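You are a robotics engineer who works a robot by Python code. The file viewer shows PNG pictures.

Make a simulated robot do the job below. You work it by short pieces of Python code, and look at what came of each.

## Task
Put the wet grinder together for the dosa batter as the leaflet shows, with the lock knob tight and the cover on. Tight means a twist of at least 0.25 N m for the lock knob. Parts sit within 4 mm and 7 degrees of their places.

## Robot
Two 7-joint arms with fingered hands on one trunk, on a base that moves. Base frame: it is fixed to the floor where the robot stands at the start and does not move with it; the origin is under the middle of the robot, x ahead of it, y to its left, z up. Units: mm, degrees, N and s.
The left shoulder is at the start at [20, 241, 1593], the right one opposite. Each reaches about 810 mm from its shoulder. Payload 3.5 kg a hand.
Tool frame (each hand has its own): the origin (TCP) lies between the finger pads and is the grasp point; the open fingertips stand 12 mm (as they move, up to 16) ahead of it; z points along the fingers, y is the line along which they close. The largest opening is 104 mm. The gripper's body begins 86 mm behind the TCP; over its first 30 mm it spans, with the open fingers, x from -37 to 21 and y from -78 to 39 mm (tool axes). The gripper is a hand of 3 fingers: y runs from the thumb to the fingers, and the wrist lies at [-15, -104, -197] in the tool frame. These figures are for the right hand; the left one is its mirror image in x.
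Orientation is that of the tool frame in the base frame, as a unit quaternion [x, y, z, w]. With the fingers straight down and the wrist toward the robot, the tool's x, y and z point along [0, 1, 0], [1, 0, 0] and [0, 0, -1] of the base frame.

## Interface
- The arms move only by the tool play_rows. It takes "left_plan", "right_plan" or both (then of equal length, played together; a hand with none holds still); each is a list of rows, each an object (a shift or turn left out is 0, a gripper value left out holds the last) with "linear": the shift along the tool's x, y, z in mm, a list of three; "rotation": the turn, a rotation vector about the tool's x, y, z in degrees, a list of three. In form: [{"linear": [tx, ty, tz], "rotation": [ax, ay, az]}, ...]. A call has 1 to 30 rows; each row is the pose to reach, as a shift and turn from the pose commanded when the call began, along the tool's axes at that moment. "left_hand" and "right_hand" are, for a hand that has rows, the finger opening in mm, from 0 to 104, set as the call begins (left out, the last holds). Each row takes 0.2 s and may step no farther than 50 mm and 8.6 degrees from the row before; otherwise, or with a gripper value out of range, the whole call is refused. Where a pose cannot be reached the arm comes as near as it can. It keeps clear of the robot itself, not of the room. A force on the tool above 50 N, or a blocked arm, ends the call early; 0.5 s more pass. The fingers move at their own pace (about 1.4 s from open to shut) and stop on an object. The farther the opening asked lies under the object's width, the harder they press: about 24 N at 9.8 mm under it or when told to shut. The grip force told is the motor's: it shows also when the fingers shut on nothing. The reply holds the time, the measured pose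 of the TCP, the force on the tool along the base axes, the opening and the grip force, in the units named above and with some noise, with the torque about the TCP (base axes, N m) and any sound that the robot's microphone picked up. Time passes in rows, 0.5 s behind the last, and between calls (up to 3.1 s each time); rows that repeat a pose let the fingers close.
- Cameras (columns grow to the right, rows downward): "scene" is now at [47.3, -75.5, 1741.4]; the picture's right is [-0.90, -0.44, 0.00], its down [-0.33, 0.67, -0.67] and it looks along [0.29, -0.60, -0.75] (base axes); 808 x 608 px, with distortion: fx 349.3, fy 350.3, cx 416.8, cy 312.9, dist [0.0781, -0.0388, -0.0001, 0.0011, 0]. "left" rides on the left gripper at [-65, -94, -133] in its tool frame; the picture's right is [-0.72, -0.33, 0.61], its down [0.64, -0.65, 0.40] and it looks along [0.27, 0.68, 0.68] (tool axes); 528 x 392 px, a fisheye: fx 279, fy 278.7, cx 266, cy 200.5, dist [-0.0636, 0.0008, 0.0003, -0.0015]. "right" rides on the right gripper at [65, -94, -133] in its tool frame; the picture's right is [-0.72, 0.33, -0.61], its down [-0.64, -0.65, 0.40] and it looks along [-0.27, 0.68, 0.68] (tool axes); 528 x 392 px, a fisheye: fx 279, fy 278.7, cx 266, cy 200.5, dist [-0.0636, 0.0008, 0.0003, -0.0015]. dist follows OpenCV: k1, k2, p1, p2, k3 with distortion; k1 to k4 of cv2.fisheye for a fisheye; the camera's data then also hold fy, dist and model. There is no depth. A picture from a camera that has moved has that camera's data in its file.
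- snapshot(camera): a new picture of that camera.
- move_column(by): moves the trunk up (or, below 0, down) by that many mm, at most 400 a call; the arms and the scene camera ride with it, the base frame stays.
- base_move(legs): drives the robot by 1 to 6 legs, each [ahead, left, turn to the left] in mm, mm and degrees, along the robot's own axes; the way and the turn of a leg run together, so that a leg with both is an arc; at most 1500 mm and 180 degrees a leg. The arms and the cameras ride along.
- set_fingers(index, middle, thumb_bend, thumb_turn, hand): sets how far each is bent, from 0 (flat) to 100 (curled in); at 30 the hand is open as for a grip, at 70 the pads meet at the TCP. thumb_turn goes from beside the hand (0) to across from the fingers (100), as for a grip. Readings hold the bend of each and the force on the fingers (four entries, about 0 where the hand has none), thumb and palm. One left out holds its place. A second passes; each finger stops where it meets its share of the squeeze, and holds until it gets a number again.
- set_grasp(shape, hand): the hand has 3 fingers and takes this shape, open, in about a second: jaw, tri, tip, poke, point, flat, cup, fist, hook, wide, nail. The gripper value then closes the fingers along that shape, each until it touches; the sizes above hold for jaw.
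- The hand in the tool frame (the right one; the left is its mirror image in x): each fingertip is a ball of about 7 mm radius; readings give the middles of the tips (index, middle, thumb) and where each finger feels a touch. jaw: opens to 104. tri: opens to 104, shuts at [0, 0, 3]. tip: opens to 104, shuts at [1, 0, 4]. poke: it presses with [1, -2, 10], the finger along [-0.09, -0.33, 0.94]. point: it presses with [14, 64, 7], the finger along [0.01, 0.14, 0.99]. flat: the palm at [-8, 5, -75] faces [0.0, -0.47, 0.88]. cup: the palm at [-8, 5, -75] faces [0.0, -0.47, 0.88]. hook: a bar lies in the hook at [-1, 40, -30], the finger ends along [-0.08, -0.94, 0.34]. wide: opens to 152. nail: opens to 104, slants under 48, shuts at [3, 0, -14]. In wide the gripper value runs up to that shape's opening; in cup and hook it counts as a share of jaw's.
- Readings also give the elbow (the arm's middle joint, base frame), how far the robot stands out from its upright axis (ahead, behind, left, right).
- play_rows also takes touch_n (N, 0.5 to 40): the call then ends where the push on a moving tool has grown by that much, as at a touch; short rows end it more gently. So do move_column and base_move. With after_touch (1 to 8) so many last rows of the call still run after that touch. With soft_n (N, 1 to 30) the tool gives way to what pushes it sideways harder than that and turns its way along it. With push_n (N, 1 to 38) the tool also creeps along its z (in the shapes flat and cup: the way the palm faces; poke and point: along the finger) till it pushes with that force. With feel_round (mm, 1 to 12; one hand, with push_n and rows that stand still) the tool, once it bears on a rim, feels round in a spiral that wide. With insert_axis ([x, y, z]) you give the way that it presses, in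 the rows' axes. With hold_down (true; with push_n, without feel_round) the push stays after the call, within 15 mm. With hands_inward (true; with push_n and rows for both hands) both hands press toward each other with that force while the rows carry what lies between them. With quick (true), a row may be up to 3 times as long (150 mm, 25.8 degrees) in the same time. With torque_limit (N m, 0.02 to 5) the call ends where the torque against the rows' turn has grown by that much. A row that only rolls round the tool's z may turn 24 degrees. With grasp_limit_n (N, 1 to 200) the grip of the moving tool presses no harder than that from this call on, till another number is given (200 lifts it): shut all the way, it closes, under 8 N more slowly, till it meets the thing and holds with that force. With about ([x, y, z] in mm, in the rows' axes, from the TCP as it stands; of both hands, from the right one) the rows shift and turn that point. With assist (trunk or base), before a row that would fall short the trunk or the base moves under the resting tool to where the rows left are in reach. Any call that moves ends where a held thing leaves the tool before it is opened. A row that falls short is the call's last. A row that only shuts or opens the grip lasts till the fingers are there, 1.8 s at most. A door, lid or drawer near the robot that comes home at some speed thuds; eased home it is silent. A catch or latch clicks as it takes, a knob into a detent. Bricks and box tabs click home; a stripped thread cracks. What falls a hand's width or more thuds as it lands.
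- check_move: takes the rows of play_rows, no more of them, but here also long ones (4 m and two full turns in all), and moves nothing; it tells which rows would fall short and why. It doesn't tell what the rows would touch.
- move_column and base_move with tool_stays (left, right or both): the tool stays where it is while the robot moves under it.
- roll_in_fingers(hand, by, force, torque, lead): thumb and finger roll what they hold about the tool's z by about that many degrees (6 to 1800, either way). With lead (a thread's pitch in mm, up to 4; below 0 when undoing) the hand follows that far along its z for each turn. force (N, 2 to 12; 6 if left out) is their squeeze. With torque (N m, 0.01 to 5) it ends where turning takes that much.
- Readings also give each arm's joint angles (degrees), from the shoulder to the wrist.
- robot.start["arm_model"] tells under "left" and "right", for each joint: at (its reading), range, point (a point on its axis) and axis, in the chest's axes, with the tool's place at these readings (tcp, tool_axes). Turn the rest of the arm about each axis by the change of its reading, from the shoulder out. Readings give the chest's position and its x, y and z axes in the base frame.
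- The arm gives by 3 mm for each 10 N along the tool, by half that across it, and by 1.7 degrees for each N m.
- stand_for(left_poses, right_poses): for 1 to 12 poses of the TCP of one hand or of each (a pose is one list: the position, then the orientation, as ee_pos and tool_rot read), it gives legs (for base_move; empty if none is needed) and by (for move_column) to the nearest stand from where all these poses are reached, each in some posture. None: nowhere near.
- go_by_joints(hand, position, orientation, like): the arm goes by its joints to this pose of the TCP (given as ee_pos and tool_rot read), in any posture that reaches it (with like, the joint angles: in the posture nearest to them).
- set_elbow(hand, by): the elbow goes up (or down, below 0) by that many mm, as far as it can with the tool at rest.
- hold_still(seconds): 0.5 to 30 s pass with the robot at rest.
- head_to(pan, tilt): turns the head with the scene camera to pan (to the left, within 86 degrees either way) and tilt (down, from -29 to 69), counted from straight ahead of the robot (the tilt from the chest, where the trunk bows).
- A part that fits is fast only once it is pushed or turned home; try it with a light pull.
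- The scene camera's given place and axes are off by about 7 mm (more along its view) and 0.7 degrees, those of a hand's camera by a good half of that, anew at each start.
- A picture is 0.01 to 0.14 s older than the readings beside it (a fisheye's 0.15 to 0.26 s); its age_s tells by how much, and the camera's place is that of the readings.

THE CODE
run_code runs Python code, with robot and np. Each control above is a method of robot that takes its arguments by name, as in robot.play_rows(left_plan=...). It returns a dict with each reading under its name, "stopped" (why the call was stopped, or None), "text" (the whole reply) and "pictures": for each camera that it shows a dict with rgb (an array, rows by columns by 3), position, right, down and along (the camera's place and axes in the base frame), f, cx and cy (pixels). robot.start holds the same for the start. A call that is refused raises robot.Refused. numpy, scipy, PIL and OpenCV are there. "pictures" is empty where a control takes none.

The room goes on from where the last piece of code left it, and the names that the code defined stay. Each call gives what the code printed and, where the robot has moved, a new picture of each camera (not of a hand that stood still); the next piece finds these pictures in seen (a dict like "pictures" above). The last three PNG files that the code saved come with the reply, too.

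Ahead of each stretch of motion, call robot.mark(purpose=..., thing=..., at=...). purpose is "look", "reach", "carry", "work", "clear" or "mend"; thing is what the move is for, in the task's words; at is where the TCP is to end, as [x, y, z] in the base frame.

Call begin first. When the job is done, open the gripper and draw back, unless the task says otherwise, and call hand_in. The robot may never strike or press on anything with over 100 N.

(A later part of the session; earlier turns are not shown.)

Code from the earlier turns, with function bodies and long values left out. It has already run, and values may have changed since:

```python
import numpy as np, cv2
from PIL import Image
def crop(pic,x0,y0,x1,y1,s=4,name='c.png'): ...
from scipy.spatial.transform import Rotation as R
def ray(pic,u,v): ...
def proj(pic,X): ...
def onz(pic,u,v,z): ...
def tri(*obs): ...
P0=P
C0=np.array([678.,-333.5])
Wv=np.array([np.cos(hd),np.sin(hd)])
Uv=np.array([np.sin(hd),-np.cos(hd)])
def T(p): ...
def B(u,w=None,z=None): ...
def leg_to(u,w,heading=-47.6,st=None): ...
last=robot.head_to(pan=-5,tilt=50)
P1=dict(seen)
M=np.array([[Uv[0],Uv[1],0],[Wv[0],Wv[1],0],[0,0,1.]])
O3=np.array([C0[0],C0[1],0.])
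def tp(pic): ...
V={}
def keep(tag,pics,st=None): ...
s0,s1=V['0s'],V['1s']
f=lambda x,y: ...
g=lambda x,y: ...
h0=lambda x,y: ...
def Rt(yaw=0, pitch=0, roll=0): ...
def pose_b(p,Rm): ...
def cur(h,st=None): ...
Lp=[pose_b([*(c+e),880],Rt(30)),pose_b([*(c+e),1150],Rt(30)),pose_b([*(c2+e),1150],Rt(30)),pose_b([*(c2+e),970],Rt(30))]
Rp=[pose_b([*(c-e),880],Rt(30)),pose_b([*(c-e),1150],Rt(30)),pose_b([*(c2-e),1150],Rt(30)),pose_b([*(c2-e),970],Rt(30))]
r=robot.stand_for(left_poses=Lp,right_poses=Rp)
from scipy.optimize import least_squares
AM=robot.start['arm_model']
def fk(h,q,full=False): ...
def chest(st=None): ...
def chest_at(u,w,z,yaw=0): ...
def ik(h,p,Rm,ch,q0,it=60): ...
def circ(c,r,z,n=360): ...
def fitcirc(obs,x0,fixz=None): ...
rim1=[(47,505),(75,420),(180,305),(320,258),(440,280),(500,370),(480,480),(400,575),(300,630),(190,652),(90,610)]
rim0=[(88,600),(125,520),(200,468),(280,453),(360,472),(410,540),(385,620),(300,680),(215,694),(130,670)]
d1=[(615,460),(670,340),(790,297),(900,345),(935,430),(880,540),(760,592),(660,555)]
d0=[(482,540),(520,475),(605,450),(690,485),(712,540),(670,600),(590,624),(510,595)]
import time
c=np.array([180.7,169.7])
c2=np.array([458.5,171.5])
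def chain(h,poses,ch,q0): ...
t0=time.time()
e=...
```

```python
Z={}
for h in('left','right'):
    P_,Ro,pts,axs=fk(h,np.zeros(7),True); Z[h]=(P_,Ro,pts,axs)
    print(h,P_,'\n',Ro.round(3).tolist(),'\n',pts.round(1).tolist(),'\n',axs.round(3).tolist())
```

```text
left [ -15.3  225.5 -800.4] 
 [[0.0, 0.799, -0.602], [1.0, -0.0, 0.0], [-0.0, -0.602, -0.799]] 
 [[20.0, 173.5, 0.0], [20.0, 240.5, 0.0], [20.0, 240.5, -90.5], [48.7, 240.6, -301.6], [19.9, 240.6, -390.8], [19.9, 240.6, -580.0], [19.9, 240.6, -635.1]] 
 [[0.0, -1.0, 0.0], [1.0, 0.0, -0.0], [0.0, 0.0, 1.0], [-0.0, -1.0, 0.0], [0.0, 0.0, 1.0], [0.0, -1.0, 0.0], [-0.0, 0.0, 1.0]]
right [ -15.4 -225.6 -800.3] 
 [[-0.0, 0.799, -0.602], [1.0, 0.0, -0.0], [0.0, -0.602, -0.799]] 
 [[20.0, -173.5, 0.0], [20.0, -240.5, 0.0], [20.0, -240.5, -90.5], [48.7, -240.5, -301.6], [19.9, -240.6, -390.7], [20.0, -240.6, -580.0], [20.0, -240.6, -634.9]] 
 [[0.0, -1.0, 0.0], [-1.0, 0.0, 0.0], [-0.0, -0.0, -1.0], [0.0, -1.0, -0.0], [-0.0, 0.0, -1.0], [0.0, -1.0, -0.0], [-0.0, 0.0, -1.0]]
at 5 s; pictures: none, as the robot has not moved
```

```python
E0=np.array([28.7,0,-301.6]);F0=np.array([-28.7,0,-278.4])
def ikall(h,p,Rm,ch,n=120,marg=4):
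    s=1 if h=='left' else -1
    cp,cR=ch; pt=cR.T@(np.array(p,float)-cp); Rg=cR.T@Rm
    Sh=np.array([20,s*240.5,0]); P0_,R0_=Z[h][0],Z[h][1]
    R7=Rg@R0_.T; W=pt-R7@(P0_-np.array([20,s*240.5,-580]))
    d=W-Sh; L=np.linalg.norm(d)
    q4s=np.radians(np.linspace(11.4,150,300))
    Wl=E0+R.from_euler('y',-q4s[:,None]).apply(F0); Ls=np.linalg.norm(Wl,axis=1)
    if L>Ls[0] or L<Ls[-1]: return np.zeros((0,7)),np.zeros((0,3)),np.zeros(0)
    q4=np.interp(-L,-Ls,q4s); R4=R.from_euler('y',-q4); wl=E0+R4.apply(F0)
    Ra,_=R.align_vectors([d],[wl])
    sw=np.linspace(-np.pi,np.pi,n,endpoint=False)
    Rs=R.from_rotvec(sw[:,None]*d/L)*Ra
    a=Rs.as_euler('YXZ',degrees=True); El=Rs.apply(E0)+Sh
    w=((Rs*R4).inv()*R.from_matrix(R7)).as_euler('ZYZ',degrees=True)
    wr=lambda x:(x+180)%360-180
    Q=[];Es=[]
    for a_ in (a,np.stack([a[:,0]+180,180-a[:,1],a[:,2]+180],1)):
        for w_ in (w,np.stack([w[:,0]+180,-w[:,1],w[:,2]+180],1)):
            Q.append(wr(np.stack([-a_[:,0],s*a_[:,1],s*a_[:,2],np.full(n,np.degrees(q4)),s*w_[:,0],-w_[:,1],s*w_[:,2]],1)));Es.append(El)
    Q=np.vstack(Q);Es=np.vstack(Es); rg=np.array(AM[h]['range'])
    mg=np.minimum(Q-rg[:,0],rg[:,1]-Q).min(1); ok=mg>marg
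    return Q[ok],(cR@Es[ok].T).T+cp,mg[ok]
def best(h,p,Rm,ch,sign=None,emin=-1e9,show=False):
    Q,E,mg=ikall(h,p,Rm,ch)
    if len(Q)==0: return None
    s=1 if h=='left' else -1
    El=(E-ch[0])@ch[1]
    ok=(E[:,0]>emin)&((s*El[:,1]>215)|(El[:,0]>220))&(El[:,2]<30)&(Q[:,1]<90)
    if sign: ok&=np.sign(Q[:,5])==sign
    if not ok.any(): return None
    i=np.argmax(np.where(ok,mg,-1)); return Q[i].round(0),E[i].round(0),round(mg[i])
for h in('left','right'): print(best(h,*cur(h),chest(),sign=-1),best(h,*cur(h),chest(),sign=1))
for (u,w,z) in [(400,-250,1340),(450,-250,1340),(400,-250,1400),(450,-220,1400)]:
  for phi in (-20,0,20,40,60):
    e=np.array([-np.sin(np.radians(phi)),np.cos(np.radians(phi))])*122
    ch=chest_at(u,w,z); s=''
    for h,sg,sn in(('left',1,-1),('right',-1,-1),('right',-1,1)):
        o=[best(h,[*(cc+sg*e),zz],Rt(phi),ch,sn,70) for cc,zz in((c,1000),(c,875),(c,1150),(c2,1150),(c2,967))]
        s+=f" {h}{sn} {[x[2] if x else None for x in o]}"
    print((u,w,z),phi,s)
```

```text
(array([  5.,   5., -63., 106., -27., -86.,  62.]), array([ 331., -344., 1291.]), 28) (array([  -3.,   -0.,  -55.,  106.,  147.,   82., -127.]), array([ 354., -382., 1290.]), 17)
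(array([-27.,  16.,  60.,  82.,  66., -66., -70.]), array([ 919., -491., 1333.]), 39) (array([-20.,  86., -67.,  82.,  81.,  34.,   9.]), array([1110., -380., 1546.]), 46)
(400, -250, 1340) -20  left-1 [38, 43, 16, 21, 17] right-1 [None, None, None, None, 21] right1 [None, None, None, None, 21]
(400, -250, 1340) 0  left-1 [35, 42, 12, 23, 19] right-1 [None, None, None, None, 14] right1 [None, None, None, None, 14]
(400, -250, 1340) 20  left-1 [29, 42, 10, 24, 21] right-1 [11, 10, 8, None, 9] right1 [10, 6, 8, None, None]
(400, -250, 1340) 40  left-1 [23, 40, 9, 14, 22] right-1 [24, 23, 23, None, 14] right1 [21, 11, 23, None, 14]
(400, -250, 1340) 60  left-1 [18, 31, 7, None, 20] right-1 [33, 29, 33, 15, 26] right1 [31, 20, 33, None, 26]
(450, -250, 1340) -20  left-1 [42, 54, 21, 31, 27] right-1 [None, None, None, None, 16] right1 [None, None, None, None, 16]
(450, -250, 1340) 0  left-1 [40, 53, 16, 32, 29] right-1 [None, None, None, 10, 21] right1 [None, None, None, 10, 20]
(450, -250, 1340) 20  left-1 [32, 53, 12, 27, 30] right-1 [None, None, None, None, 14] right1 [None, None, None, None, 6]
(450, -250, 1340) 40  left-1 [26, 44, 12, 15, 30] right-1 [14, 13, 13, None, 16] right1 [14, 9, 13, None, 10]
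(450, -250, 1340) 60  left-1 [21, 35, 10, 4, 27] right-1 [23, 20, 23, 15, 26] right1 [23, 20, 23, 10, 26]
(400, -250, 1400) -20  left-1 [42, 44, 24, 21, 11] right-1 [None, None, None, 11, 21] right1 [None, None, None, 11, 21]
(400, -250, 1400) 0  left-1 [41, 43, 21, 22, 14] right-1 [None, None, None, None, 23] right1 [None, None, None, None, 13]
(400, -250, 1400) 20  left-1 [39, 44, 16, 24, 16] right-1 [11, None, 9, None, 19] right1 [9, None, 9, None, None]
(400, -250, 1400) 40  left-1 [31, 43, 12, 23, 18] right-1 [24, 19, 23, None, 23] right1 [16, 6, 23, None, 10]
(400, -250, 1400) 60  left-1 [24, 39, 5, 16, 19] right-1 [32, 26, 33, 16, 35] right1 [25, 18, 33, 9, 31]
(450, -220, 1400) -20  left-1 [50, 54, 24, 33, 27] right-1 [None, None, None, 10, 15] right1 [None, None, None, 10, 15]
(450, -220, 1400) 0  left-1 [47, 54, 21, 34, 29] right-1 [None, None, None, 7, 27] right1 [None, None, None, 7, 19]
(450, -220, 1400) 20  left-1 [40, 54, 15, 33, 30] right-1 [None, None, None, None, 19] right1 [None, None, None, None, None]
(450, -220, 1400) 40  left-1 [32, 52, 13, 21, 30] right-1 [14, 8, 12, None, 20] right1 [11, 4, 12, None, None]
(450, -220, 1400) 60  left-1 [26, 41, 8, 11, 26] right-1 [23, 17, 23, 9, 29] right1 [21, 14, 23, 9, 23]
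at 5 s; pictures: none, as the robot has not moved
```

```python
import itertools
res=[];t0=time.time()
for u,w,z,yw in itertools.product((420,480),(-260,-320),(1340,1420),(10,25)):
  ch=chest_at(u,w,z,yw)
  for al,yl,yr in [(20,20,20),(40,40,40),(60,60,60),(80,80,80),(180,0,0),(160,-20,-20),(200,20,20)]:
    e=np.array([-np.sin(np.radians(al)),np.cos(np.radians(al))])*122
    o=[]
    for h,sg,y_,sn in(('left',1,yl,-1),('right',-1,yr,None)):
        o.append([ (lambda x:x[2] if x else -1)(best(h,[*(cc+sg*e),zz],Rt(y_),ch,sn,80)) for cc,zz in((c,875),(c,1150),(c2,1150),(c2,967))])
    res.append((np.min(o),(u,w,z,yw),al,o))
res.sort(key=lambda x:-x[0])
for r_ in res[:20]: print(r_)
print(time.time()-t0)
```

```text
(np.int64(11), (480, -260, 1420, 10), 60, [[31, 18, 22, 17], [17, 29, 11, 33]])
(np.int64(11), (480, -260, 1420, 10), 80, [[37, 13, 17, 18], [11, 32, 27, 48]])
(np.int64(9), (480, -260, 1340, 10), 60, [[45, 12, 9, 22], [24, 29, 9, 21]])
(np.int64(9), (480, -320, 1340, 10), 60, [[21, 18, 17, 9], [21, 29, 22, 33]])
(np.int64(8), (420, -260, 1340, 10), 60, [[35, 8, 10, 11], [36, 34, 8, 20]])
(np.int64(7), (480, -320, 1340, 10), 80, [[31, 12, 7, 11], [14, 29, 41, 52]])
(np.int64(-1), (420, -260, 1340, 10), 20, [[39, 16, 12, 7], [14, 14, -1, 6]])
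(np.int64(-1), (420, -260, 1340, 10), 40, [[39, 12, 14, 9], [28, 29, -1, 9]])
(np.int64(-1), (420, -260, 1340, 10), 80, [[26, 4, -1, 11], [36, 44, 26, 36]])
(np.int64(-1), (420, -260, 1340, 10), 180, [[26, -1, 15, 21], [-1, -1, 37, 48]])
(np.int64(-1), (420, -260, 1340, 10), 160, [[32, -1, 17, 28], [-1, -1, 25, 39]])
(np.int64(-1), (420, -260, 1340, 10), 200, [[29, -1, 5, 8], [-1, -1, 48, 49]])
(np.int64(-1), (420, -260, 1340, 25), 20, [[-1, 24, -1, -1], [27, 14, -1, -1]])
(np.int64(-1), (420, -260, 1340, 25), 40, [[-1, 21, -1, -1], [41, 21, -1, -1]])
(np.int64(-1), (420, -260, 1340, 25), 60, [[18, 10, -1, -1], [45, 20, -1, 9]])
(np.int64(-1), (420, -260, 1340, 25), 80, [[22, -1, -1, -1], [54, 29, 13, 24]])
(np.int64(-1), (420, -260, 1340, 25), 180, [[37, -1, 9, 14], [-1, 21, 30, 41]])
(np.int64(-1), (420, -260, 1340, 25), 160, [[43, -1, 24, 27], [-1, 22, 19, 35]])
(np.int64(-1), (420, -260, 1340, 25), 200, [[39, -1, -1, -1], [-1, 18, 32, 42]])
(np.int64(-1), (420, -260, 1420, 10), 20, [[22, 26, 12, -1], [5, 14, -1, 19]])
2.0141537189483643
at 5 s; pictures: none, as the robot has not moved
```

```python
rng=np.random.default_rng(0)
def score(x,det=False):
    u,w,z,yw,al,rl,rr=x
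    if u<390 or w>-240 or al>55: return -50
    ch=chest_at(u,w,z,yw); e=np.array([-np.sin(np.radians(al)),np.cos(np.radians(al))])*122
    o=[]
    for h,sg,ro,sn in(('left',1,rl,-1),('right',-1,rr,-1)):
        for cc,zz in((c,875),(c,990),((c+c2)/2,1150),(c2,1150),(c2,967)):
            b=best(h,[*(cc+sg*e),zz],Rt(al,0,ro),ch,sn,80)
            o.append(b if det else (b[2] if b else -10))
    return o if det else min(o)+0.1*np.mean(o)-0.1*(abs(rl)+abs(rr))
x=np.array([450,-270,1400,5,50,0,0.]);s=score(x);t0=time.time()
while time.time()-t0<40:
    y=x+rng.normal(size=7)*np.array([20,15,20,4,4,4,4])*rng.choice([.3,1,2])
    sy=score(y)
    if sy>=s: x,s=y,sy
print(x,s)
for b in score(x,True): print(b)
```

```text
[ 430.1 -281.6 1406.5    1.6   54.7    0.     0.3] 19.658416013894833
(array([ 46.,  25., -74.,  50.,  19., -62., 100.]), array([  80.,  -60., 1215.]), 48)
(array([ 27.,   9.,  -9.,  77., -19., -83.,  58.]), array([ 140., -110., 1153.]), 32)
(array([  98.,   24., -113.,   89.,   65.,  -89.,  121.]), array([  81.,   13., 1435.]), 26)
(array([  97.,    0., -114.,   71.,   74.,  -91.,  125.]), array([ 207.,   33., 1434.]), 23)
(array([ 60.,  -6., -89.,  45.,  31., -86., 115.]), array([ 242.,   -8., 1260.]), 17)
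(array([ 44.,  -6., -91.,  55.,  31., -34.,  27.]), array([ 606.,  -51., 1192.]), 17)
(array([ 55.,   2., -90.,  81.,  35., -52.,  36.]), array([ 644.,   -7., 1235.]), 25)
(array([  97.,   28., -109.,  118.,   58.,  -45.,   52.]), array([ 780.,   26., 1429.]), 26)
(array([ 101.,   55., -116.,  126.,   69.,  -38.,   27.]), array([ 896.,  -55., 1433.]), 18)
(array([  66.,   48., -108.,  107.,   41.,  -28.,   31.]), array([ 870.,  -50., 1307.]), 37)
at 5 s; pictures: none, as the robot has not moved
```

```python
from scipy.spatial.transform import Slerp
def brief(st=None,hs=('left','right')):
    st=st or last
    if st.get('stopped'): print('STOPPED:',st['stopped'])
    for h in hs:
        p,Rm=cur(h,st); ez=R.from_matrix(Rm@Rt().T).as_euler('ZXY',degrees=True)
        print(h,'p',p,'ypr',ez,'F',M@np.array(st[h+'_wrist_force']),'Tq',(M@np.array(st[h+'_wrist_torque'])).round(2).tolist(),'w',st[h+'_gripper_width'],'g',st[h+'_grasp_force'],'ff',st[h+'_finger forces'],'elb',T(st[h+'_elbow']).round(0),'q',np.round(st[h+'_joint angles']).tolist())
    std=set(robot.start.keys())
    for l in st['text'].split('\n'):
        if l.split(':')[0] not in std: print('  |',l)
def path(p0,R0,wps,step=38,rstep=7,ease=True,blend=25,n=None):
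    # wps: list of (p,R); returns poses along a rounded polyline
    ps=[np.array(p0,float)];Rs=[R0]
    for p,Rm in wps:
        ps.append(np.array(p,float) if p is not None else ps[-1]);Rs.append(Rm if Rm is not None else Rs[-1])
    seg=[max(np.linalg.norm(ps[i+1]-ps[i])/step,np.degrees(R.from_matrix(Rs[i].T@Rs[i+1]).magnitude())/rstep,1e-3) for i in range(len(wps))]
    cs=np.r_[0,np.cumsum(seg)];L=cs[-1]
    if n is None: n=max(1,int(np.ceil(L+(1.5 if ease and L>1 else 0))))
    if ease and n>=4:
        v=np.ones(n);v[0]=0.55;v[-1]=0.3;v[-2]=0.7
    else: v=np.ones(n)
    s=np.minimum(np.cumsum(v)/v.sum()*L,L)
    sl=Slerp(cs,R.from_matrix(np.array(Rs))); ps=np.array(ps)
    def pos(t): return np.array([np.interp(t,cs,ps[:,k]) for k in range(3)])
    out=[]
    for t in s:
        b=min(blend/step,t,L-t)
        out.append((np.mean([pos(t+x) for x in np.linspace(-b,b,9)],0),sl(t).as_matrix()))
    return out
def rows_of(p0,R0,poses):
    return [{'linear':(R0.T@(p-p0)).round(2).tolist(),'rotation':R.from_matrix(R0.T@Rm).as_rotvec(degrees=True).round(3).tolist()} for p,Rm in poses]
def plans(left=None,right=None,hold=0,**k):
    d={h:w for h,w in(('left',left),('right',right)) if w}
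    n=k.pop('n',None) or max(len(path(*cur(h),w,**k)) for h,w in d.items())
    out={}
    for h,w in d.items():
        ps=path(*cur(h),w,n=n,**k); out[h+'_plan']=rows_of(*cur(h),ps+[ps[-1]]*hold)
    return out
PK=('step','rstep','ease','blend','n','hold')
def move(left=None,right=None,**k):
    global last
    pl=plans(left,right,**{a:k.pop(a) for a in PK if a in k})
    last=robot.play_rows(**pl,**k); brief(hs=[h[:-5] for h in pl]); return last
def check(left=None,right=None,**k):
    pl=plans(left,right,**k); r=robot.check_move(**pl); print(len(list(pl.values())[0]),'rows:',r['text']); return r
def mark(purpose,thing,at): robot.mark(purpose=purpose,thing=thing,at=[float(x) for x in B(at)])
def snap(cam,tag=None,n=1):
    ps=[robot.snapshot(camera=cam) for i in range(n)]
    q=tp(ps[-1]['pictures'][cam]); qs=[tp(p['pictures'][cam]) for p in ps]
    q['rgb']=np.mean([np.asarray(x['rgb'],float) for x in qs],0).round().astype(np.uint8)
    for k in('position','right','down','along'): q[k]=np.mean([x[k] for x in qs],0)
    q['cam']=cam; q['st']={a:b for a,b in last.items() if a not in('pictures','text')}
    if tag: V[tag]=q
    return q
lg=leg_to(432,-285,heading=-47.6); print(lg)
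mark('reach','drum',[456,0,1131])
last=robot.base_move(legs=[lg]); brief(); print(chest(),last['stands out'])
```

```text
[115.98757600290459, 137.22251868547303, -0.5000000000000007]
left p [ 457.4   -0.5 1131.5] ypr [-0.1 -0.  -0.1] F [-0.3 -0.2 -0.5] Tq [-0.03, -0.02, 0.0] w 103.5 g 0.2 ff [0.0, 0.0, 0.1, 0.0, 0.0, 0.0] elb [ 195. -226. 1289.] q [5.0, 4.0, -64.0, 105.0, -27.0, -86.0, 62.0]
right p [1007.6 -151.2 1074.7] ypr [-0.1 -0.1  0. ] F [ 0.  -0.3 -0.9] Tq [-0.03, -0.02, -0.02] w 103.5 g 0.1 ff [0.0, 0.0, 0.1, 0.1, 0.0, 0.0] elb [ 804. -405. 1362.] q [-36.0, 22.0, 49.0, 82.0, -103.0, 55.0, 114.0]
(array([ 430.1, -282.1, 1594. ]), array([[ 0., -1., -0.],
       [ 1.,  0.,  0.],
       [-0., -0.,  1.]])) [359.0, 240.0, 309.0, 641.0]
at 7 s; pictures: scene, right, left
```

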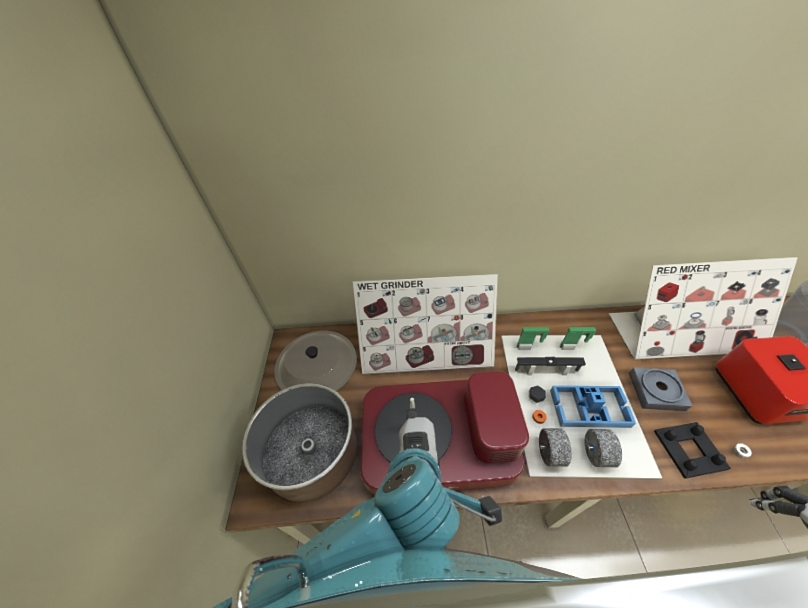

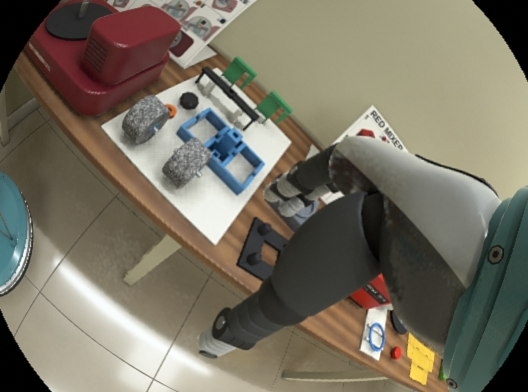

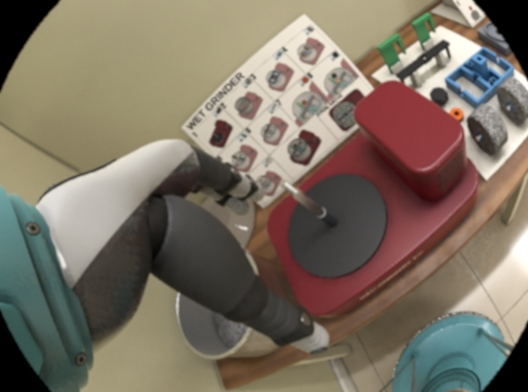

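```python
for cam in('scene','left','right'):
    ps=[tp(robot.snapshot(camera=cam)['pictures'][cam]) for i in range(4)]
    print(cam,[p['position'].round(1).tolist() for p in ps],[p['along'].round(4).tolist() for p in ps])
    snap(cam,'2'+cam[0],6)
r=robot.snapshot(camera='scene');print(r.keys(),r['text'])
crop(V['2r'],90,40,310,260,5,'a.png')
crop(V['2s'],490,315,670,490,6,'b.png')
crop(V['2l'],170,0,528,330,3.3,'c.png')
```

```text
scene [[436.9, -190.0, 1739.0], [436.9, -190.0, 1739.0], [436.9, -190.0, 1739.0], [436.9, -190.0, 1739.0]] [[0.0577, 0.6405, -0.7658], [0.0577, 0.6405, -0.7658], [0.0577, 0.6405, -0.7658], [0.0577, 0.6405, -0.7658]]
left [[521.5, -94.6, 1263.6], [521.5, -94.6, 1263.6], [521.5, -94.6, 1263.6], [521.5, -94.6, 1263.6]] [[-0.2677, 0.6829, -0.6797], [-0.2677, 0.6829, -0.6797], [-0.2677, 0.6829, -0.6797], [-0.2677, 0.6829, -0.6797]]
right [[941.9, -245.5, 1208.2], [941.9, -245.5, 1208.2], [941.9, -245.5, 1208.2], [941.9, -245.5, 1208.2]] [[0.2694, 0.6833, -0.6786], [0.2694, 0.6833, -0.6786], [0.2694, 0.6833, -0.6786], [0.2694, 0.6833, -0.6786]]
dict_keys(['stopped', 'text', 'taken', 'pictures']) taken
at 7 s; pictures: a.png, b.png, c.png
```

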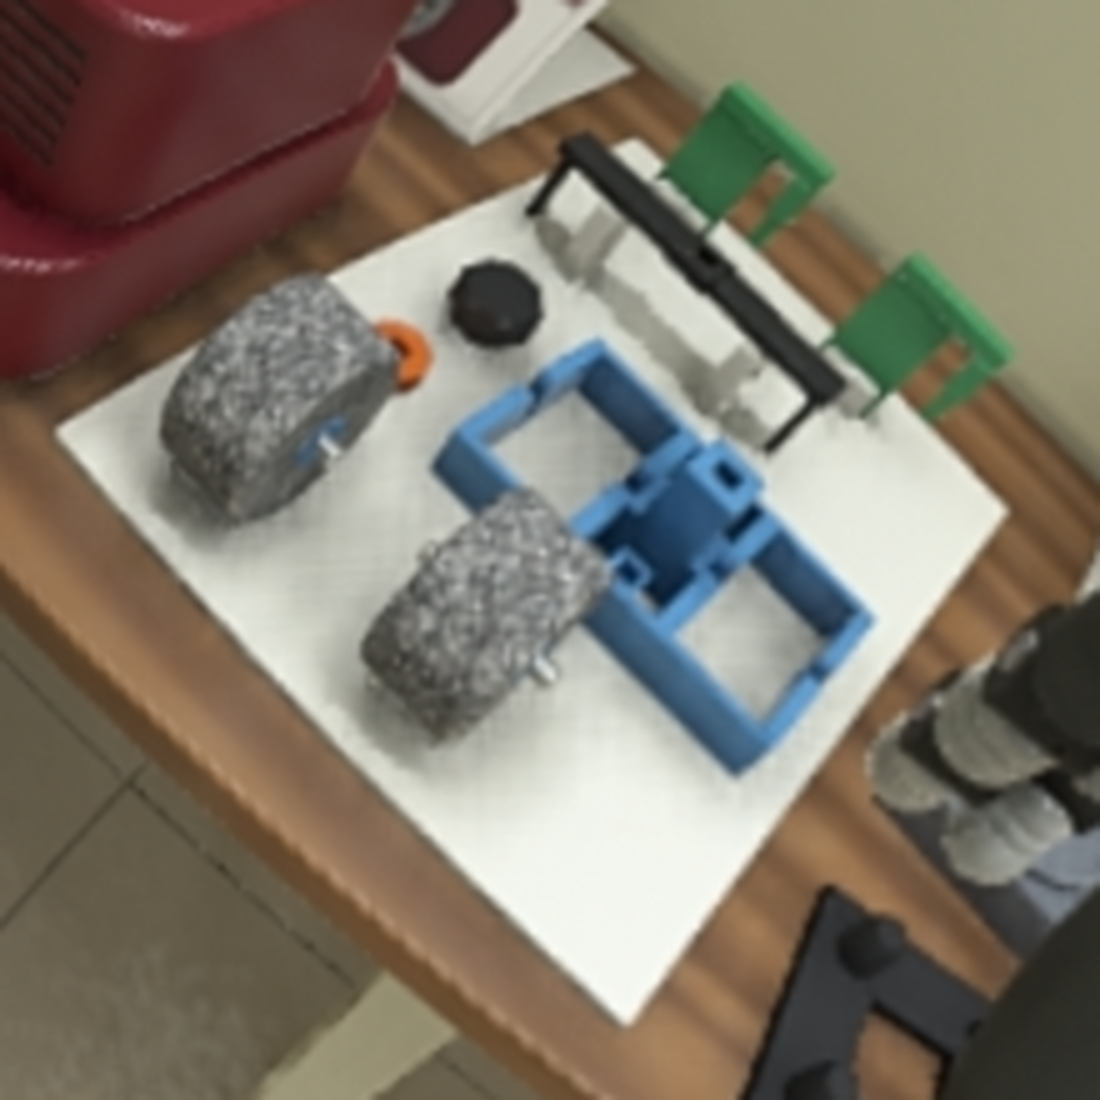

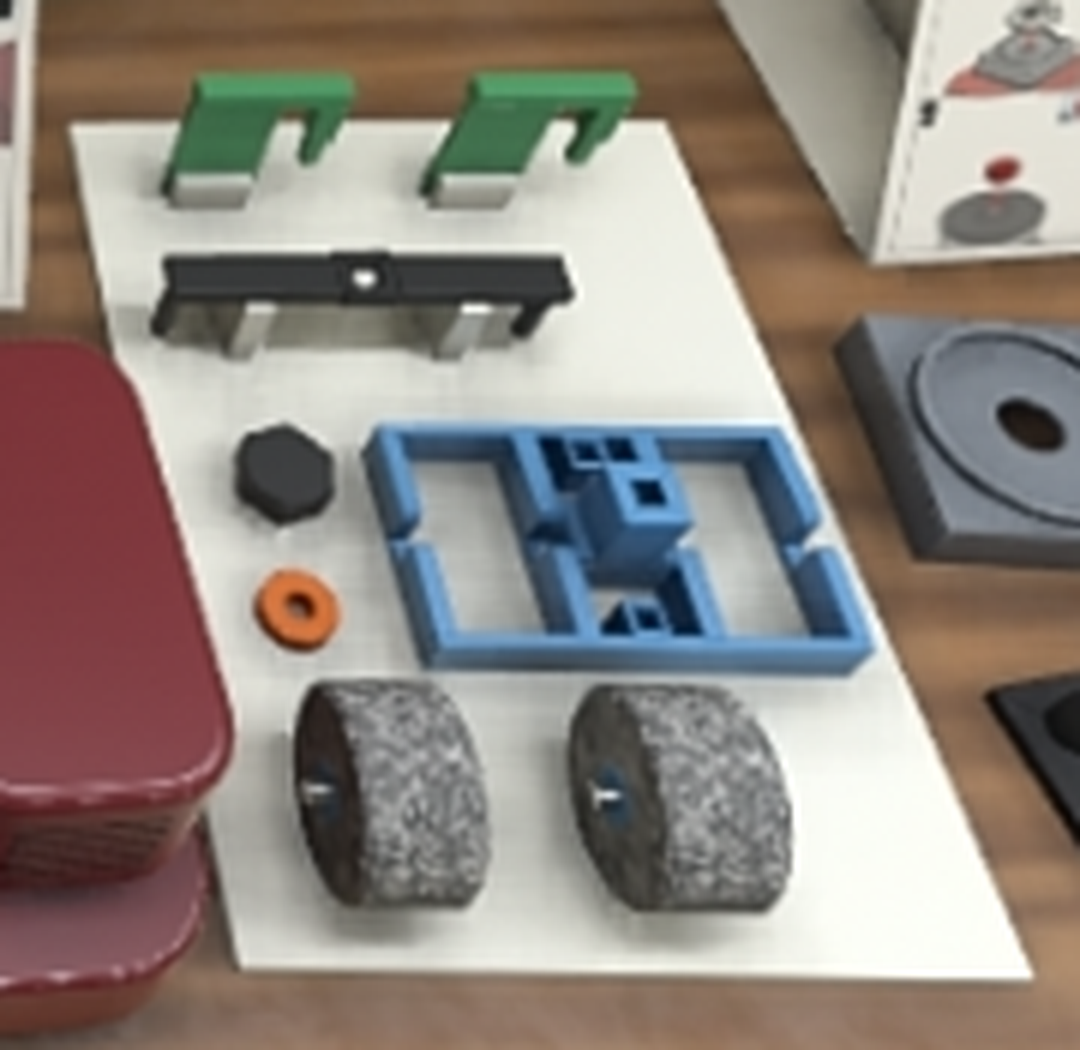

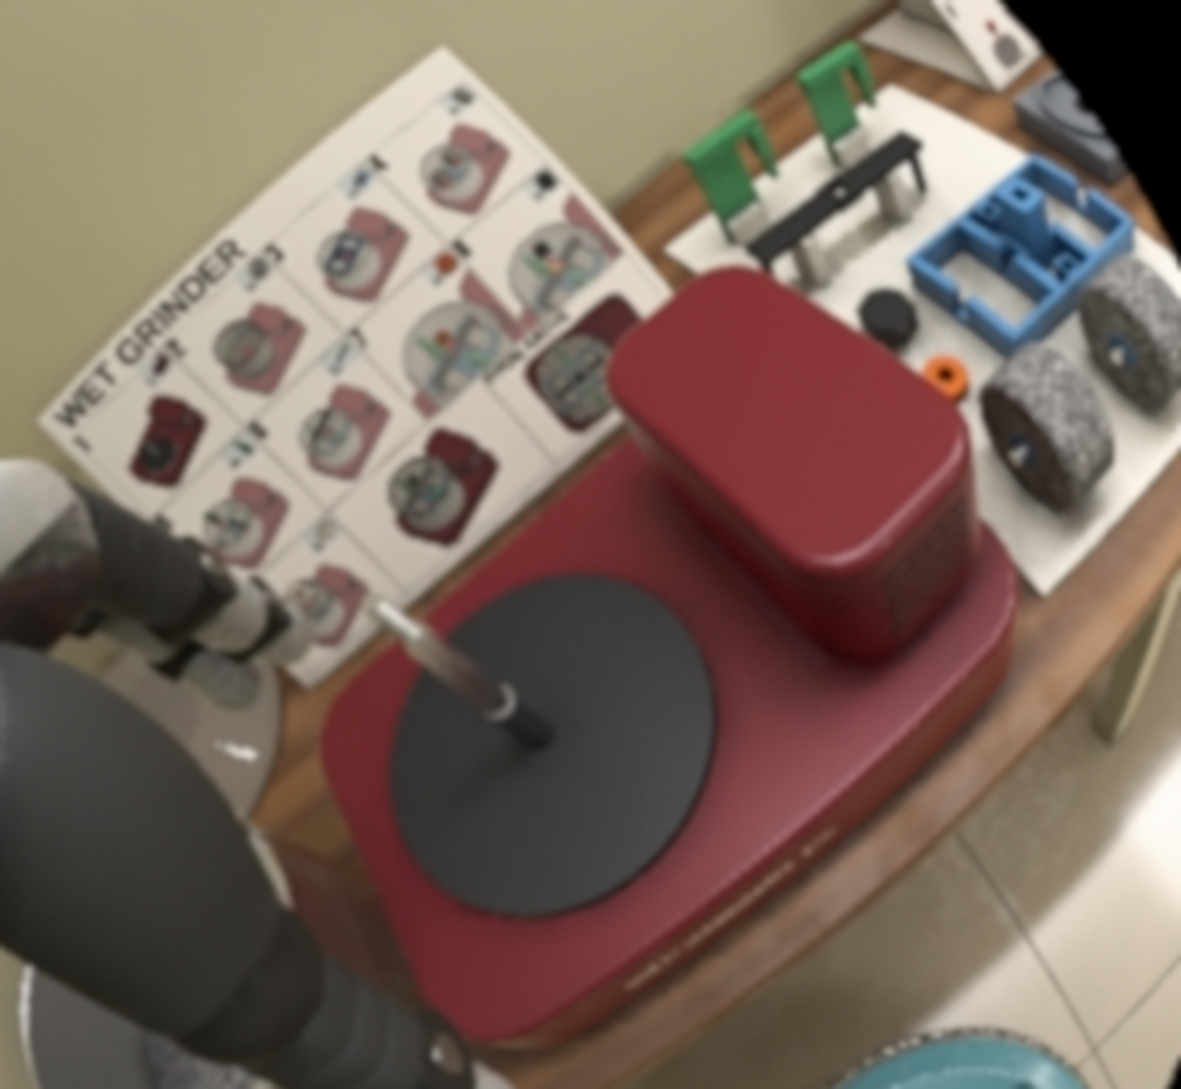

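```python
al=50; e=np.array([-np.sin(np.radians(al)),np.cos(np.radians(al))])
gl=c+122*e; gr=c-122*e; print(gl,gr)
check(left=[([*gl,1130],Rt(al))])
q=last['left_joint angles']
for p,Rm in path(*cur('left'),[([*gl,1130],Rt(al))])[::3]:
    q,er,pts=ik('left',p,Rm,chest(),q); print(p,q.round(0),er,pts[3])
print(best('right',[*gr,1130],Rt(al),chest(),-1))
print(best('right',[600,120,1150],Rt(20),chest(),-1))
check(right=[([600,100,1150],Rt(20))])
```

```text
[ 87.2 248.1] [274.2  91.3]
14 rows: every row is in reach
left fingertips at the last pose, as now bent (base frame): [[838.0, -579.0, 1128.0], [838.0, -562.0, 1127.0], [720.0, -578.0, 1129.0]]
[ 441.1   10.4 1131.4] [  2.   4. -58. 106. -28. -85.  59.] 0.0 [ 192.2 -238.1 1291.7]
[ 352.7   69.8 1131.1] [  2.   8. -44. 107. -24. -84.  58.] 0.0 [ 165.5 -230.1 1293.3]
[ 264.2  129.2 1130.7] [  6.  11. -32. 103. -19. -82.  59.] 0.0 [ 146.8 -206.  1299. ]
[ 175.7  188.7 1130.4] [ 14.  13. -22.  91. -15. -80.  60.] 0.0 [ 132.5 -165.5 1312.2]
[  96.1  242.2 1130. ] [ 25.  14. -16.  73. -13. -75.  63.] 0.0 [ 123.  -114.5 1337.5]
(array([ 49.,  -3., -91.,  72.,  27., -48.,  40.]), array([ 625.,  -37., 1397.]), 20)
(array([  67.,   47., -112.,  110.,   15.,  -46.,   81.]), array([ 871.,  -58., 1495.]), 34)
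15 rows: every row is in reach
right fingertips at the last pose, as now bent (base frame): [[355.0, -833.0, 1146.0], [348.0, -849.0, 1146.0], [249.0, -784.0, 1147.0]]
at 7 s; pictures: scene
```

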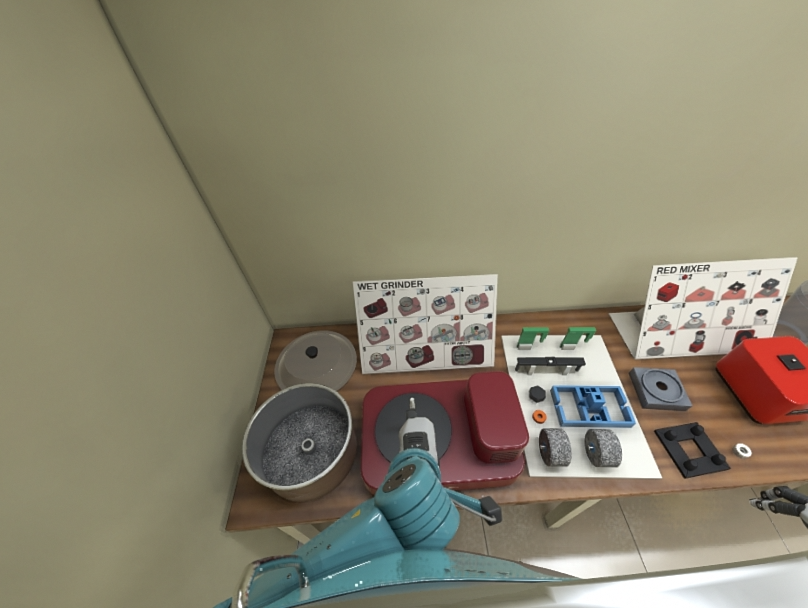

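```python
mark('reach','drum',[*gl,1130])
move(left=[([190,180,1130],Rt(36))],left_hand=50)
print(last['stands out'])
snap('left','3l',4);snap('scene','3s',4)
```

```text
left p [ 189.7  178.8 1131.7] ypr [36.2  0.1  0.2] F [-0.4  0.2  0.8] Tq [0.03, 0.01, 0.0] w 49.9 g 0.1 ff [0.1, 0.1, 0.0, 0.0, 0.0, 0.1] elb [ 108. -159. 1319.] q [15.0, 18.0, -30.0, 93.0, -11.0, -82.0, 66.0]
  | left joints allow a turn about the tool's z of: [160.0, -100.0]
[516.0, 240.0, 392.0, 643.0]
at 9 s; pictures: scene, left
```

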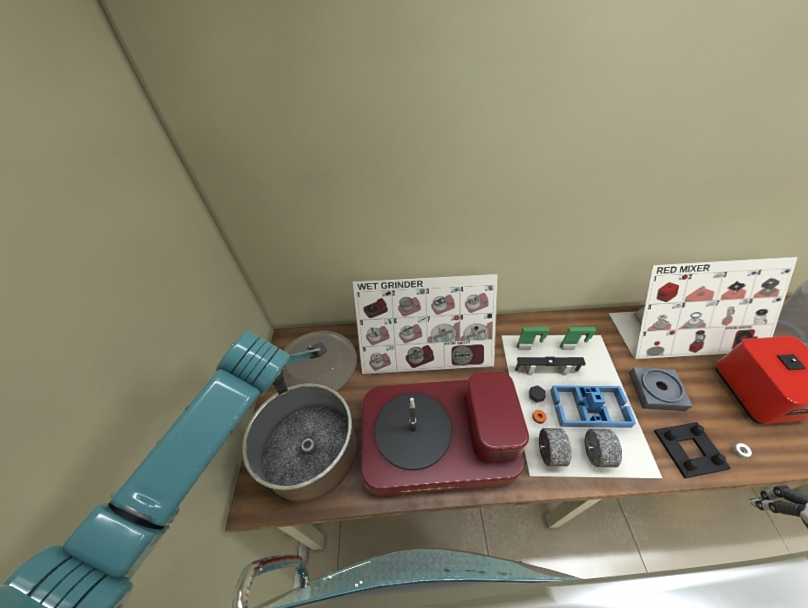

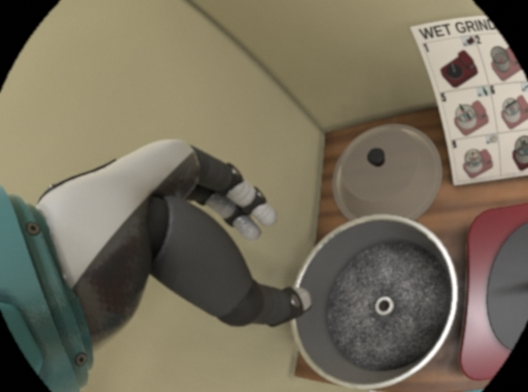

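```python
tgt=[*gr,1130]
b=best('right',tgt,Rt(al),chest(),-1);print(b)
q0=np.array(last['right_joint angles']);cp,cR=chest()
for t in np.linspace(0,1,11):
    P_,Ro,pts,_=fk('right',q0+(b[0]-q0)*t,True); print(cR@P_+cp,(cR@Ro)[:,2].round(2).tolist(),cR@pts[3]+cp,cR@pts[5]+cp)
check(right=[([600,50,1150],Rt(25)),(tgt,Rt(al))])
q=q0
for p,Rm in path(*cur('right'),[([600,50,1150],Rt(25)),(tgt,Rt(al))]):
    q,er,pts=ik('right',p,Rm,chest(),q); print(p,q.round(0),er,pts[3])
```

```text
(array([ 49.,  -3., -91.,  71.,  27., -48.,  40.]), array([ 625.,  -38., 1396.]), 20)
[1007.4 -150.9 1074.1] [-0.0, 0.0, -1.0] [ 806. -407. 1363.] [1022.8 -255.6 1271.2]
[ 918.4  -31.7 1060.3] [-0.12, 0.26, -0.96] [ 789.1 -370.7 1335.5] [ 961.1 -183.1 1219.3]
[ 825.3   71.2 1073. ] [-0.23, 0.46, -0.86] [ 770.8 -330.5 1315. ] [ 887.5 -109.1 1189.9]
[ 730.3  153.2 1100.7] [-0.34, 0.57, -0.75] [ 751.6 -288.1 1302.1] [ 805.7  -40.8 1182.7]
[ 632.7  211.8 1133.3] [-0.43, 0.6, -0.67] [ 731.8 -245.  1296.8] [ 720.1   15.2 1194.4]
[ 532.4  244.9 1163.6] [-0.51, 0.57, -0.64] [ 712.  -202.7 1299.1] [ 635.5   54.5 1219.7]
[ 433.5  250.3 1185.8] [-0.57, 0.47, -0.67] [ 692.6 -162.5 1308.2] [ 556.5   75.3 1251.4]
[ 346.   228.4 1194.6] [-0.58, 0.33, -0.74] [ 674.1 -125.4 1323.3] [ 487.3   78.9 1282.6]
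[ 283.5  185.7 1185.8] [-0.5, 0.18, -0.85] [ 656.9  -92.  1343.6] [ 431.2   69.5 1307. ]
[ 258.9  135.8 1160.4] [-0.3, 0.06, -0.95] [ 641.2  -62.7 1368. ] [ 390.9   53.5 1321.1]
[ 279.    95.4 1126.7] [0.0, 0.0, -1.0] [ 627.2  -37.5 1395.9] [ 367.6   38.5 1324.1]
23 rows: right hand would fall short: row 14, 15, 16, 17, 18, 19, 20, 21, 22, 23 (row 14: joint 5, 7 at its end (1 is at the shoulder); short by 27.0 mm and 1.0 degrees; another posture of the arm reaches the last pose; with assist the robot looks for a place from which the rows are in reach)
right fingertips at the last pose, as now bent (base frame): [[594.0, -577.0, 1127.0], [596.0, -594.0, 1126.0], [478.0, -588.0, 1128.0]]
[ 990.1 -143.  1076.9] [ -32.   17.   53.   86. -110.   60.  115.] 0.0 [ 783.4 -398.6 1346.4]
[ 957.7 -126.9 1083. ] [ -31.   13.   52.   94. -116.   63.  118.] 0.0 [ 759.8 -395.9 1335.6]
[ 925.3 -110.9 1089.1] [ -30.    9.   50.  100. -121.   65.  121.] 0.0 [ 740.6 -394.6 1329.1]
[ 892.9  -94.8 1095.2] [ -30.    6.   47.  106. -125.   66.  124.] 0.0 [ 724.6 -393.5 1324.9]
[ 860.4  -78.8 1101.2] [ -29.    4.   43.  111. -129.   67.  127.] 0.0 [ 710.9 -391.7 1321.7]
[ 828.   -62.8 1107.3] [ -29.    2.   39.  115. -134.   67.  130.] 0.0 [ 698.7 -388.5 1318.7]
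[ 795.6  -46.7 1113.4] [ -28.   -0.   34.  119. -138.   68.  133.] 0.0 [ 687.6 -383.5 1315.7]
[ 763.1  -30.7 1119.5] [ -27.   -2.   29.  121. -143.   69.  136.] 0.0 [ 677.4 -376.7 1312.4]
[ 730.7  -14.6 1125.5] [ -25.   -3.   24.  123. -149.   70.  139.] 0.0 [ 668. -368. 1309.]
[ 698.3    1.4 1131.6] [ -23.   -4.   18.  124. -154.   71.  142.] 0.0 [ 659.7 -357.4 1305.5]
[ 665.8   17.4 1137.7] [ -21.   -5.   13.  124. -159.   72.  145.] 0.0 [ 652.8 -345.  1302.1]
[ 633.4   33.5 1143.7] [ -18.   -4.    6.  123. -163.   73.  149.] 3.3 [ 650.9 -330.9 1298.6]
[ 600.3   47.5 1148.4] [ -15.    0.   -3.  122. -163.   72.  158.] 26.4 [ 671.8 -315.8 1294.8]
[ 564.8   54.5 1147.8] [ -12.    4.  -12.  120. -163.   71.  165.] 43.4 [ 687.2 -299.3 1292.8]
[ 528.5   59.1 1145.6] [  -8.    7.  -21.  117. -163.   70.  171.] 55.7 [ 699.1 -278.1 1291.9]
[ 492.1   63.7 1143.4] [  -5.    5.  -26.  113. -163.   70.  171.] 69.4 [ 686.4 -262.1 1290.6]
[ 455.8   68.3 1141.1] [  -1.    3.  -30.  109. -163.   69.  171.] 80.6 [ 670.9 -245.8 1290.7]
[ 419.5   72.9 1138.9] [   2.   -0.  -34.  104. -163.   68.  171.] 87.6 [ 654.6 -228.4 1292.7]
[ 383.1   77.5 1136.7] [   6.   -3.  -38.   98. -163.   67.  171.] 90.4 [ 637.3 -210.1 1296.9]
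[ 346.8   82.1 1134.5] [  10.   -7.  -41.   91. -163.   65.  171.] 89.1 [ 618.5 -191.1 1303.7]
[ 310.5   86.7 1132.2] [  14.  -10.  -44.   82. -163.   62.  171.] 83.3 [ 598.  -171.4 1314. ]
[ 285.1   89.9 1130.7] [  18.  -13.  -46.   76. -163.   60.  171.] 76.4 [ 582.3 -157.2 1323.7]
[ 274.2   91.3 1130. ] [  19.  -15.  -47.   73. -163.   58.  171.] 72.6 [ 575.2 -151.1 1328.7]
at 9 s; pictures: scene
```

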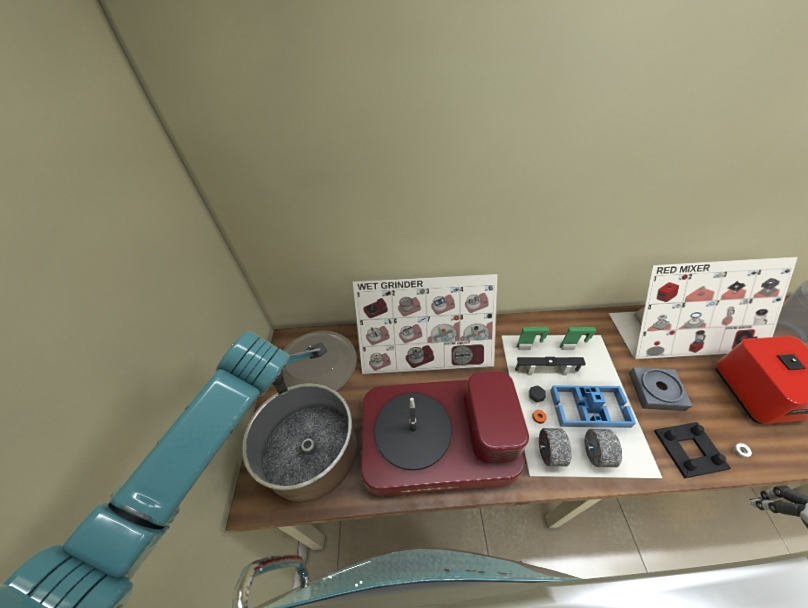

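```python
def gbj(h,p,Rm,like):
    global last
    pb=pose_b(p,Rm); last=robot.go_by_joints(hand=h,position=pb[:3],orientation=pb[3:],like=[float(x) for x in like]); brief(hs=[h])
wp=[560,130,1130]
Q,E,mg=ikall('right',wp,Rt(10),chest())
ok=(Q[:,5]<0)&(Q[:,1]<60)&(mg>15)
for a,b_ in list(zip(Q[ok],E[ok]))[::3]: print(a.round(0),b_.round(0))
like=Q[ok][np.argmin(abs(Q[ok][:,1]-12))];print(like)
for t in np.linspace(0,1,6):
    P_,Ro,pts,_=fk('right',q0+(like-q0)*t,True); print(cR@P_+cp,(cR@Ro)[:,2].round(2).tolist())
mark('reach','drum',[*gr,1130])
gbj('right',wp,Rt(10),like)
snap('right','4r',6);snap('scene','4s',4)
```

```text
[  78.   28. -131.  104.   15.  -53.  111.] [ 795.    3. 1519.]
[  72.   32. -122.  104.   15.  -55.  102.] [ 812.  -13. 1496.]
[  65.   35. -112.  104.   15.  -57.   94.] [ 825.  -32. 1471.]
[  57.   37. -101.  104.   14.  -59.   85.] [ 832.  -52. 1447.]
[ 48.  38. -90. 104.  13. -60.  77.] [ 835.  -74. 1422.]
[ 39.  37. -79. 104.  12. -62.  69.] [ 832.  -96. 1398.]
[ 31.  35. -68. 104.  10. -63.  61.] [ 825. -119. 1375.]
[ 24.  32. -58. 104.   8. -64.  52.] [ 813. -141. 1354.]
[ 18.  28. -49. 104.   7. -65.  44.] [ 796. -163. 1336.]
[ 12.  24. -41. 104.   5. -66.  36.] [ 775. -183. 1320.]
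[  8.  18. -34. 104.   3. -67.  28.] [ 750. -201. 1307.]
[  4.  12. -27. 104.   1. -67.  21.] [ 723. -216. 1298.]
[  1.   6. -20. 104.  -1. -67.  13.] [ 693. -229. 1293.]
[ -1.  -1. -14. 104.  -4. -66.   5.] [ 662. -239. 1291.]
[ -2.  -7.  -9. 104.  -6. -66.  -3.] [ 629. -246. 1294.]
[  4.2  12.2 -26.8 103.8   0.6 -66.7  20.5]
[1007.4 -150.9 1074.1] [-0.0, 0.0, -1.0]
[ 954.8   15.3 1107.7] [0.12, 0.45, -0.89]
[ 901.   120.3 1149. ] [0.21, 0.63, -0.75]
[ 826.2  175.7 1154.5] [0.22, 0.57, -0.79]
[ 704.5  185.2 1135.4] [0.09, 0.35, -0.93]
[ 560.  130. 1130.] [-0.0, 0.0, -1.0]
right p [ 559.5  129.8 1130.6] ypr [10.2  0.2 -0.2] F [ 0.4 -0.8 -0.5] Tq [-0.01, -0.03, 0.0] w 103.8 g 0.1 ff [0.1, 0.1, 0.0, 0.1, 0.1, 0.0] elb [ 724. -218. 1297.] q [4.0, 12.0, -26.0, 104.0, 0.0, -67.0, 20.0]
at 12 s; pictures: scene, right
```

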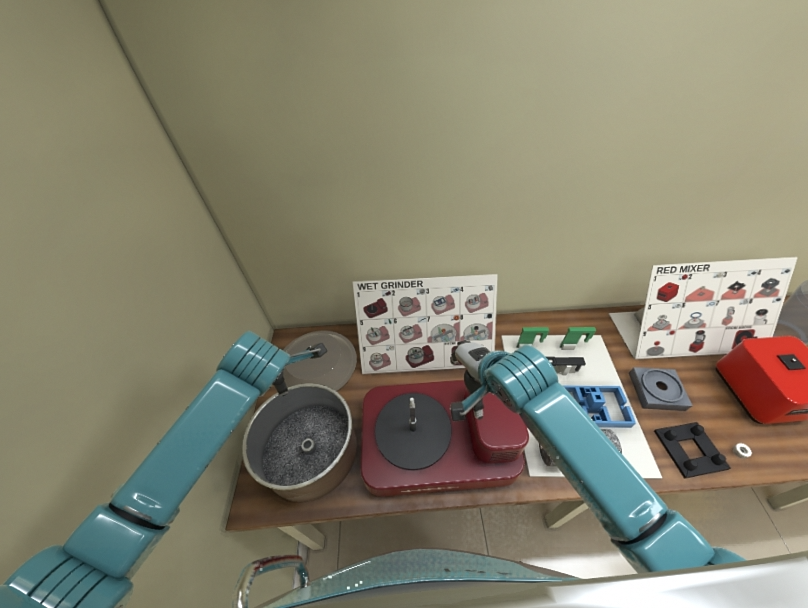

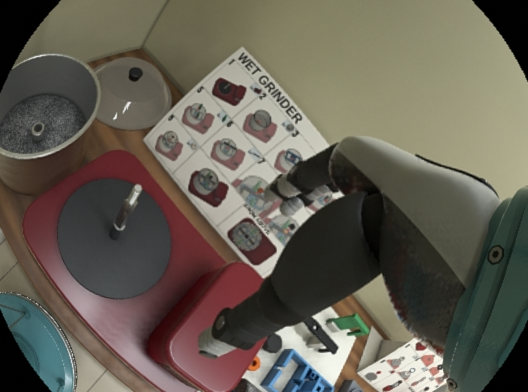

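```python
CAL={k:np.zeros(6) for k in('scene','left','right')}
def cc(v,cal=None):
    if isinstance(v,str): v=V[v]
    x=(cal or CAL)[v['cam']]; A=np.stack([v['right'],v['down'],v['along']],1)
    q=dict(v); q['position']=v['position']+A@x[:3]
    q['right'],q['down'],q['along']=(A@R.from_rotvec(x[3:],degrees=True).as_matrix()).T
    return q
def rect(v,X,ax,ay,hw,hh=None,res=1.0,gray=False,interp=cv2.INTER_CUBIC):
    hh=hh or hw
    xs=np.arange(-hw,hw+1e-6,res);ys=np.arange(-hh,hh+1e-6,res); gx,gy=np.meshgrid(xs,ys)
    pts=np.array(X,float)+gx.reshape(-1,1)*np.array(ax,float)+gy.reshape(-1,1)*np.array(ay,float)
    uv=proj(v,pts).astype(np.float32).reshape(len(ys),len(xs),2)
    im=np.asarray(v['rgb']).astype(np.float32)
    if gray: im=im.mean(2)
    return cv2.remap(im,uv[...,0],uv[...,1],interp)
def save(im,name): Image.fromarray(np.clip(im,0,255).astype(np.uint8)).save(name)
k2=lambda x,y:(170+x/3.3-.5,y/3.3-.5)
b1=lambda x,y:(300+x/8-.5,245+y/8-.5)
TL=tri((V['2l'],*k2(36,417)),(V['1s'],*b1(83,100)),(V['4r'],242.5,46),(V['3l'],411,25));print(TL)
TR=tri((V['2l'],*k2(442,46)),(V['1s'],*b1(1178,55)),(V['3s'],497.5,274));print(TR)
BL=tri((V['2l'],*k2(303,686)),(V['1s'],*b1(186,812)),(V['4r'],143,139),(V['3l'],454,185));print(BL)
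la=TR[0]-TL[0];LW=np.linalg.norm(la);la/=LW; lb=BL[0]-TL[0];LH=np.linalg.norm(lb);lb-=la*(lb@la);lb/=np.linalg.norm(lb);print(LW,LH,la.round(3).tolist(),lb.round(3).tolist())
LC=TL[0]+la*LW/2+lb*LH/2
ims=[rect(cc(k),LC,la,lb,LW/2+10,LH/2+10,0.7) for k in('3s','2l','4r','3l')]
save(np.vstack([np.hstack(ims[:2]),np.hstack(ims[2:])]),'a.png')
ims=[rect(cc(k),[940,280,750],[1,0,0],[0,-1,0],230,280,1.2) for k in('1s','3s','1l','2l','1r','2r')]
save(np.vstack([np.hstack(ims[:3]),np.hstack(ims[3:])]),'b.png')
```

```text
(array([ 316.7,  533.3, 1029.6]), [1.7, 1.6, 5.2, 3.7])
(array([ 735.8,  533.6, 1025.6]), [6.0, 2.1, 3.9])
(array([312.7, 384.4, 774.6]), [4.5, 5.2, 5.9, 3.7])
419.1191954563761 295.3171346197168 [1.0, 0.001, -0.01] [-0.008, -0.504, -0.864]
at 12 s; pictures: a.png, b.png
```

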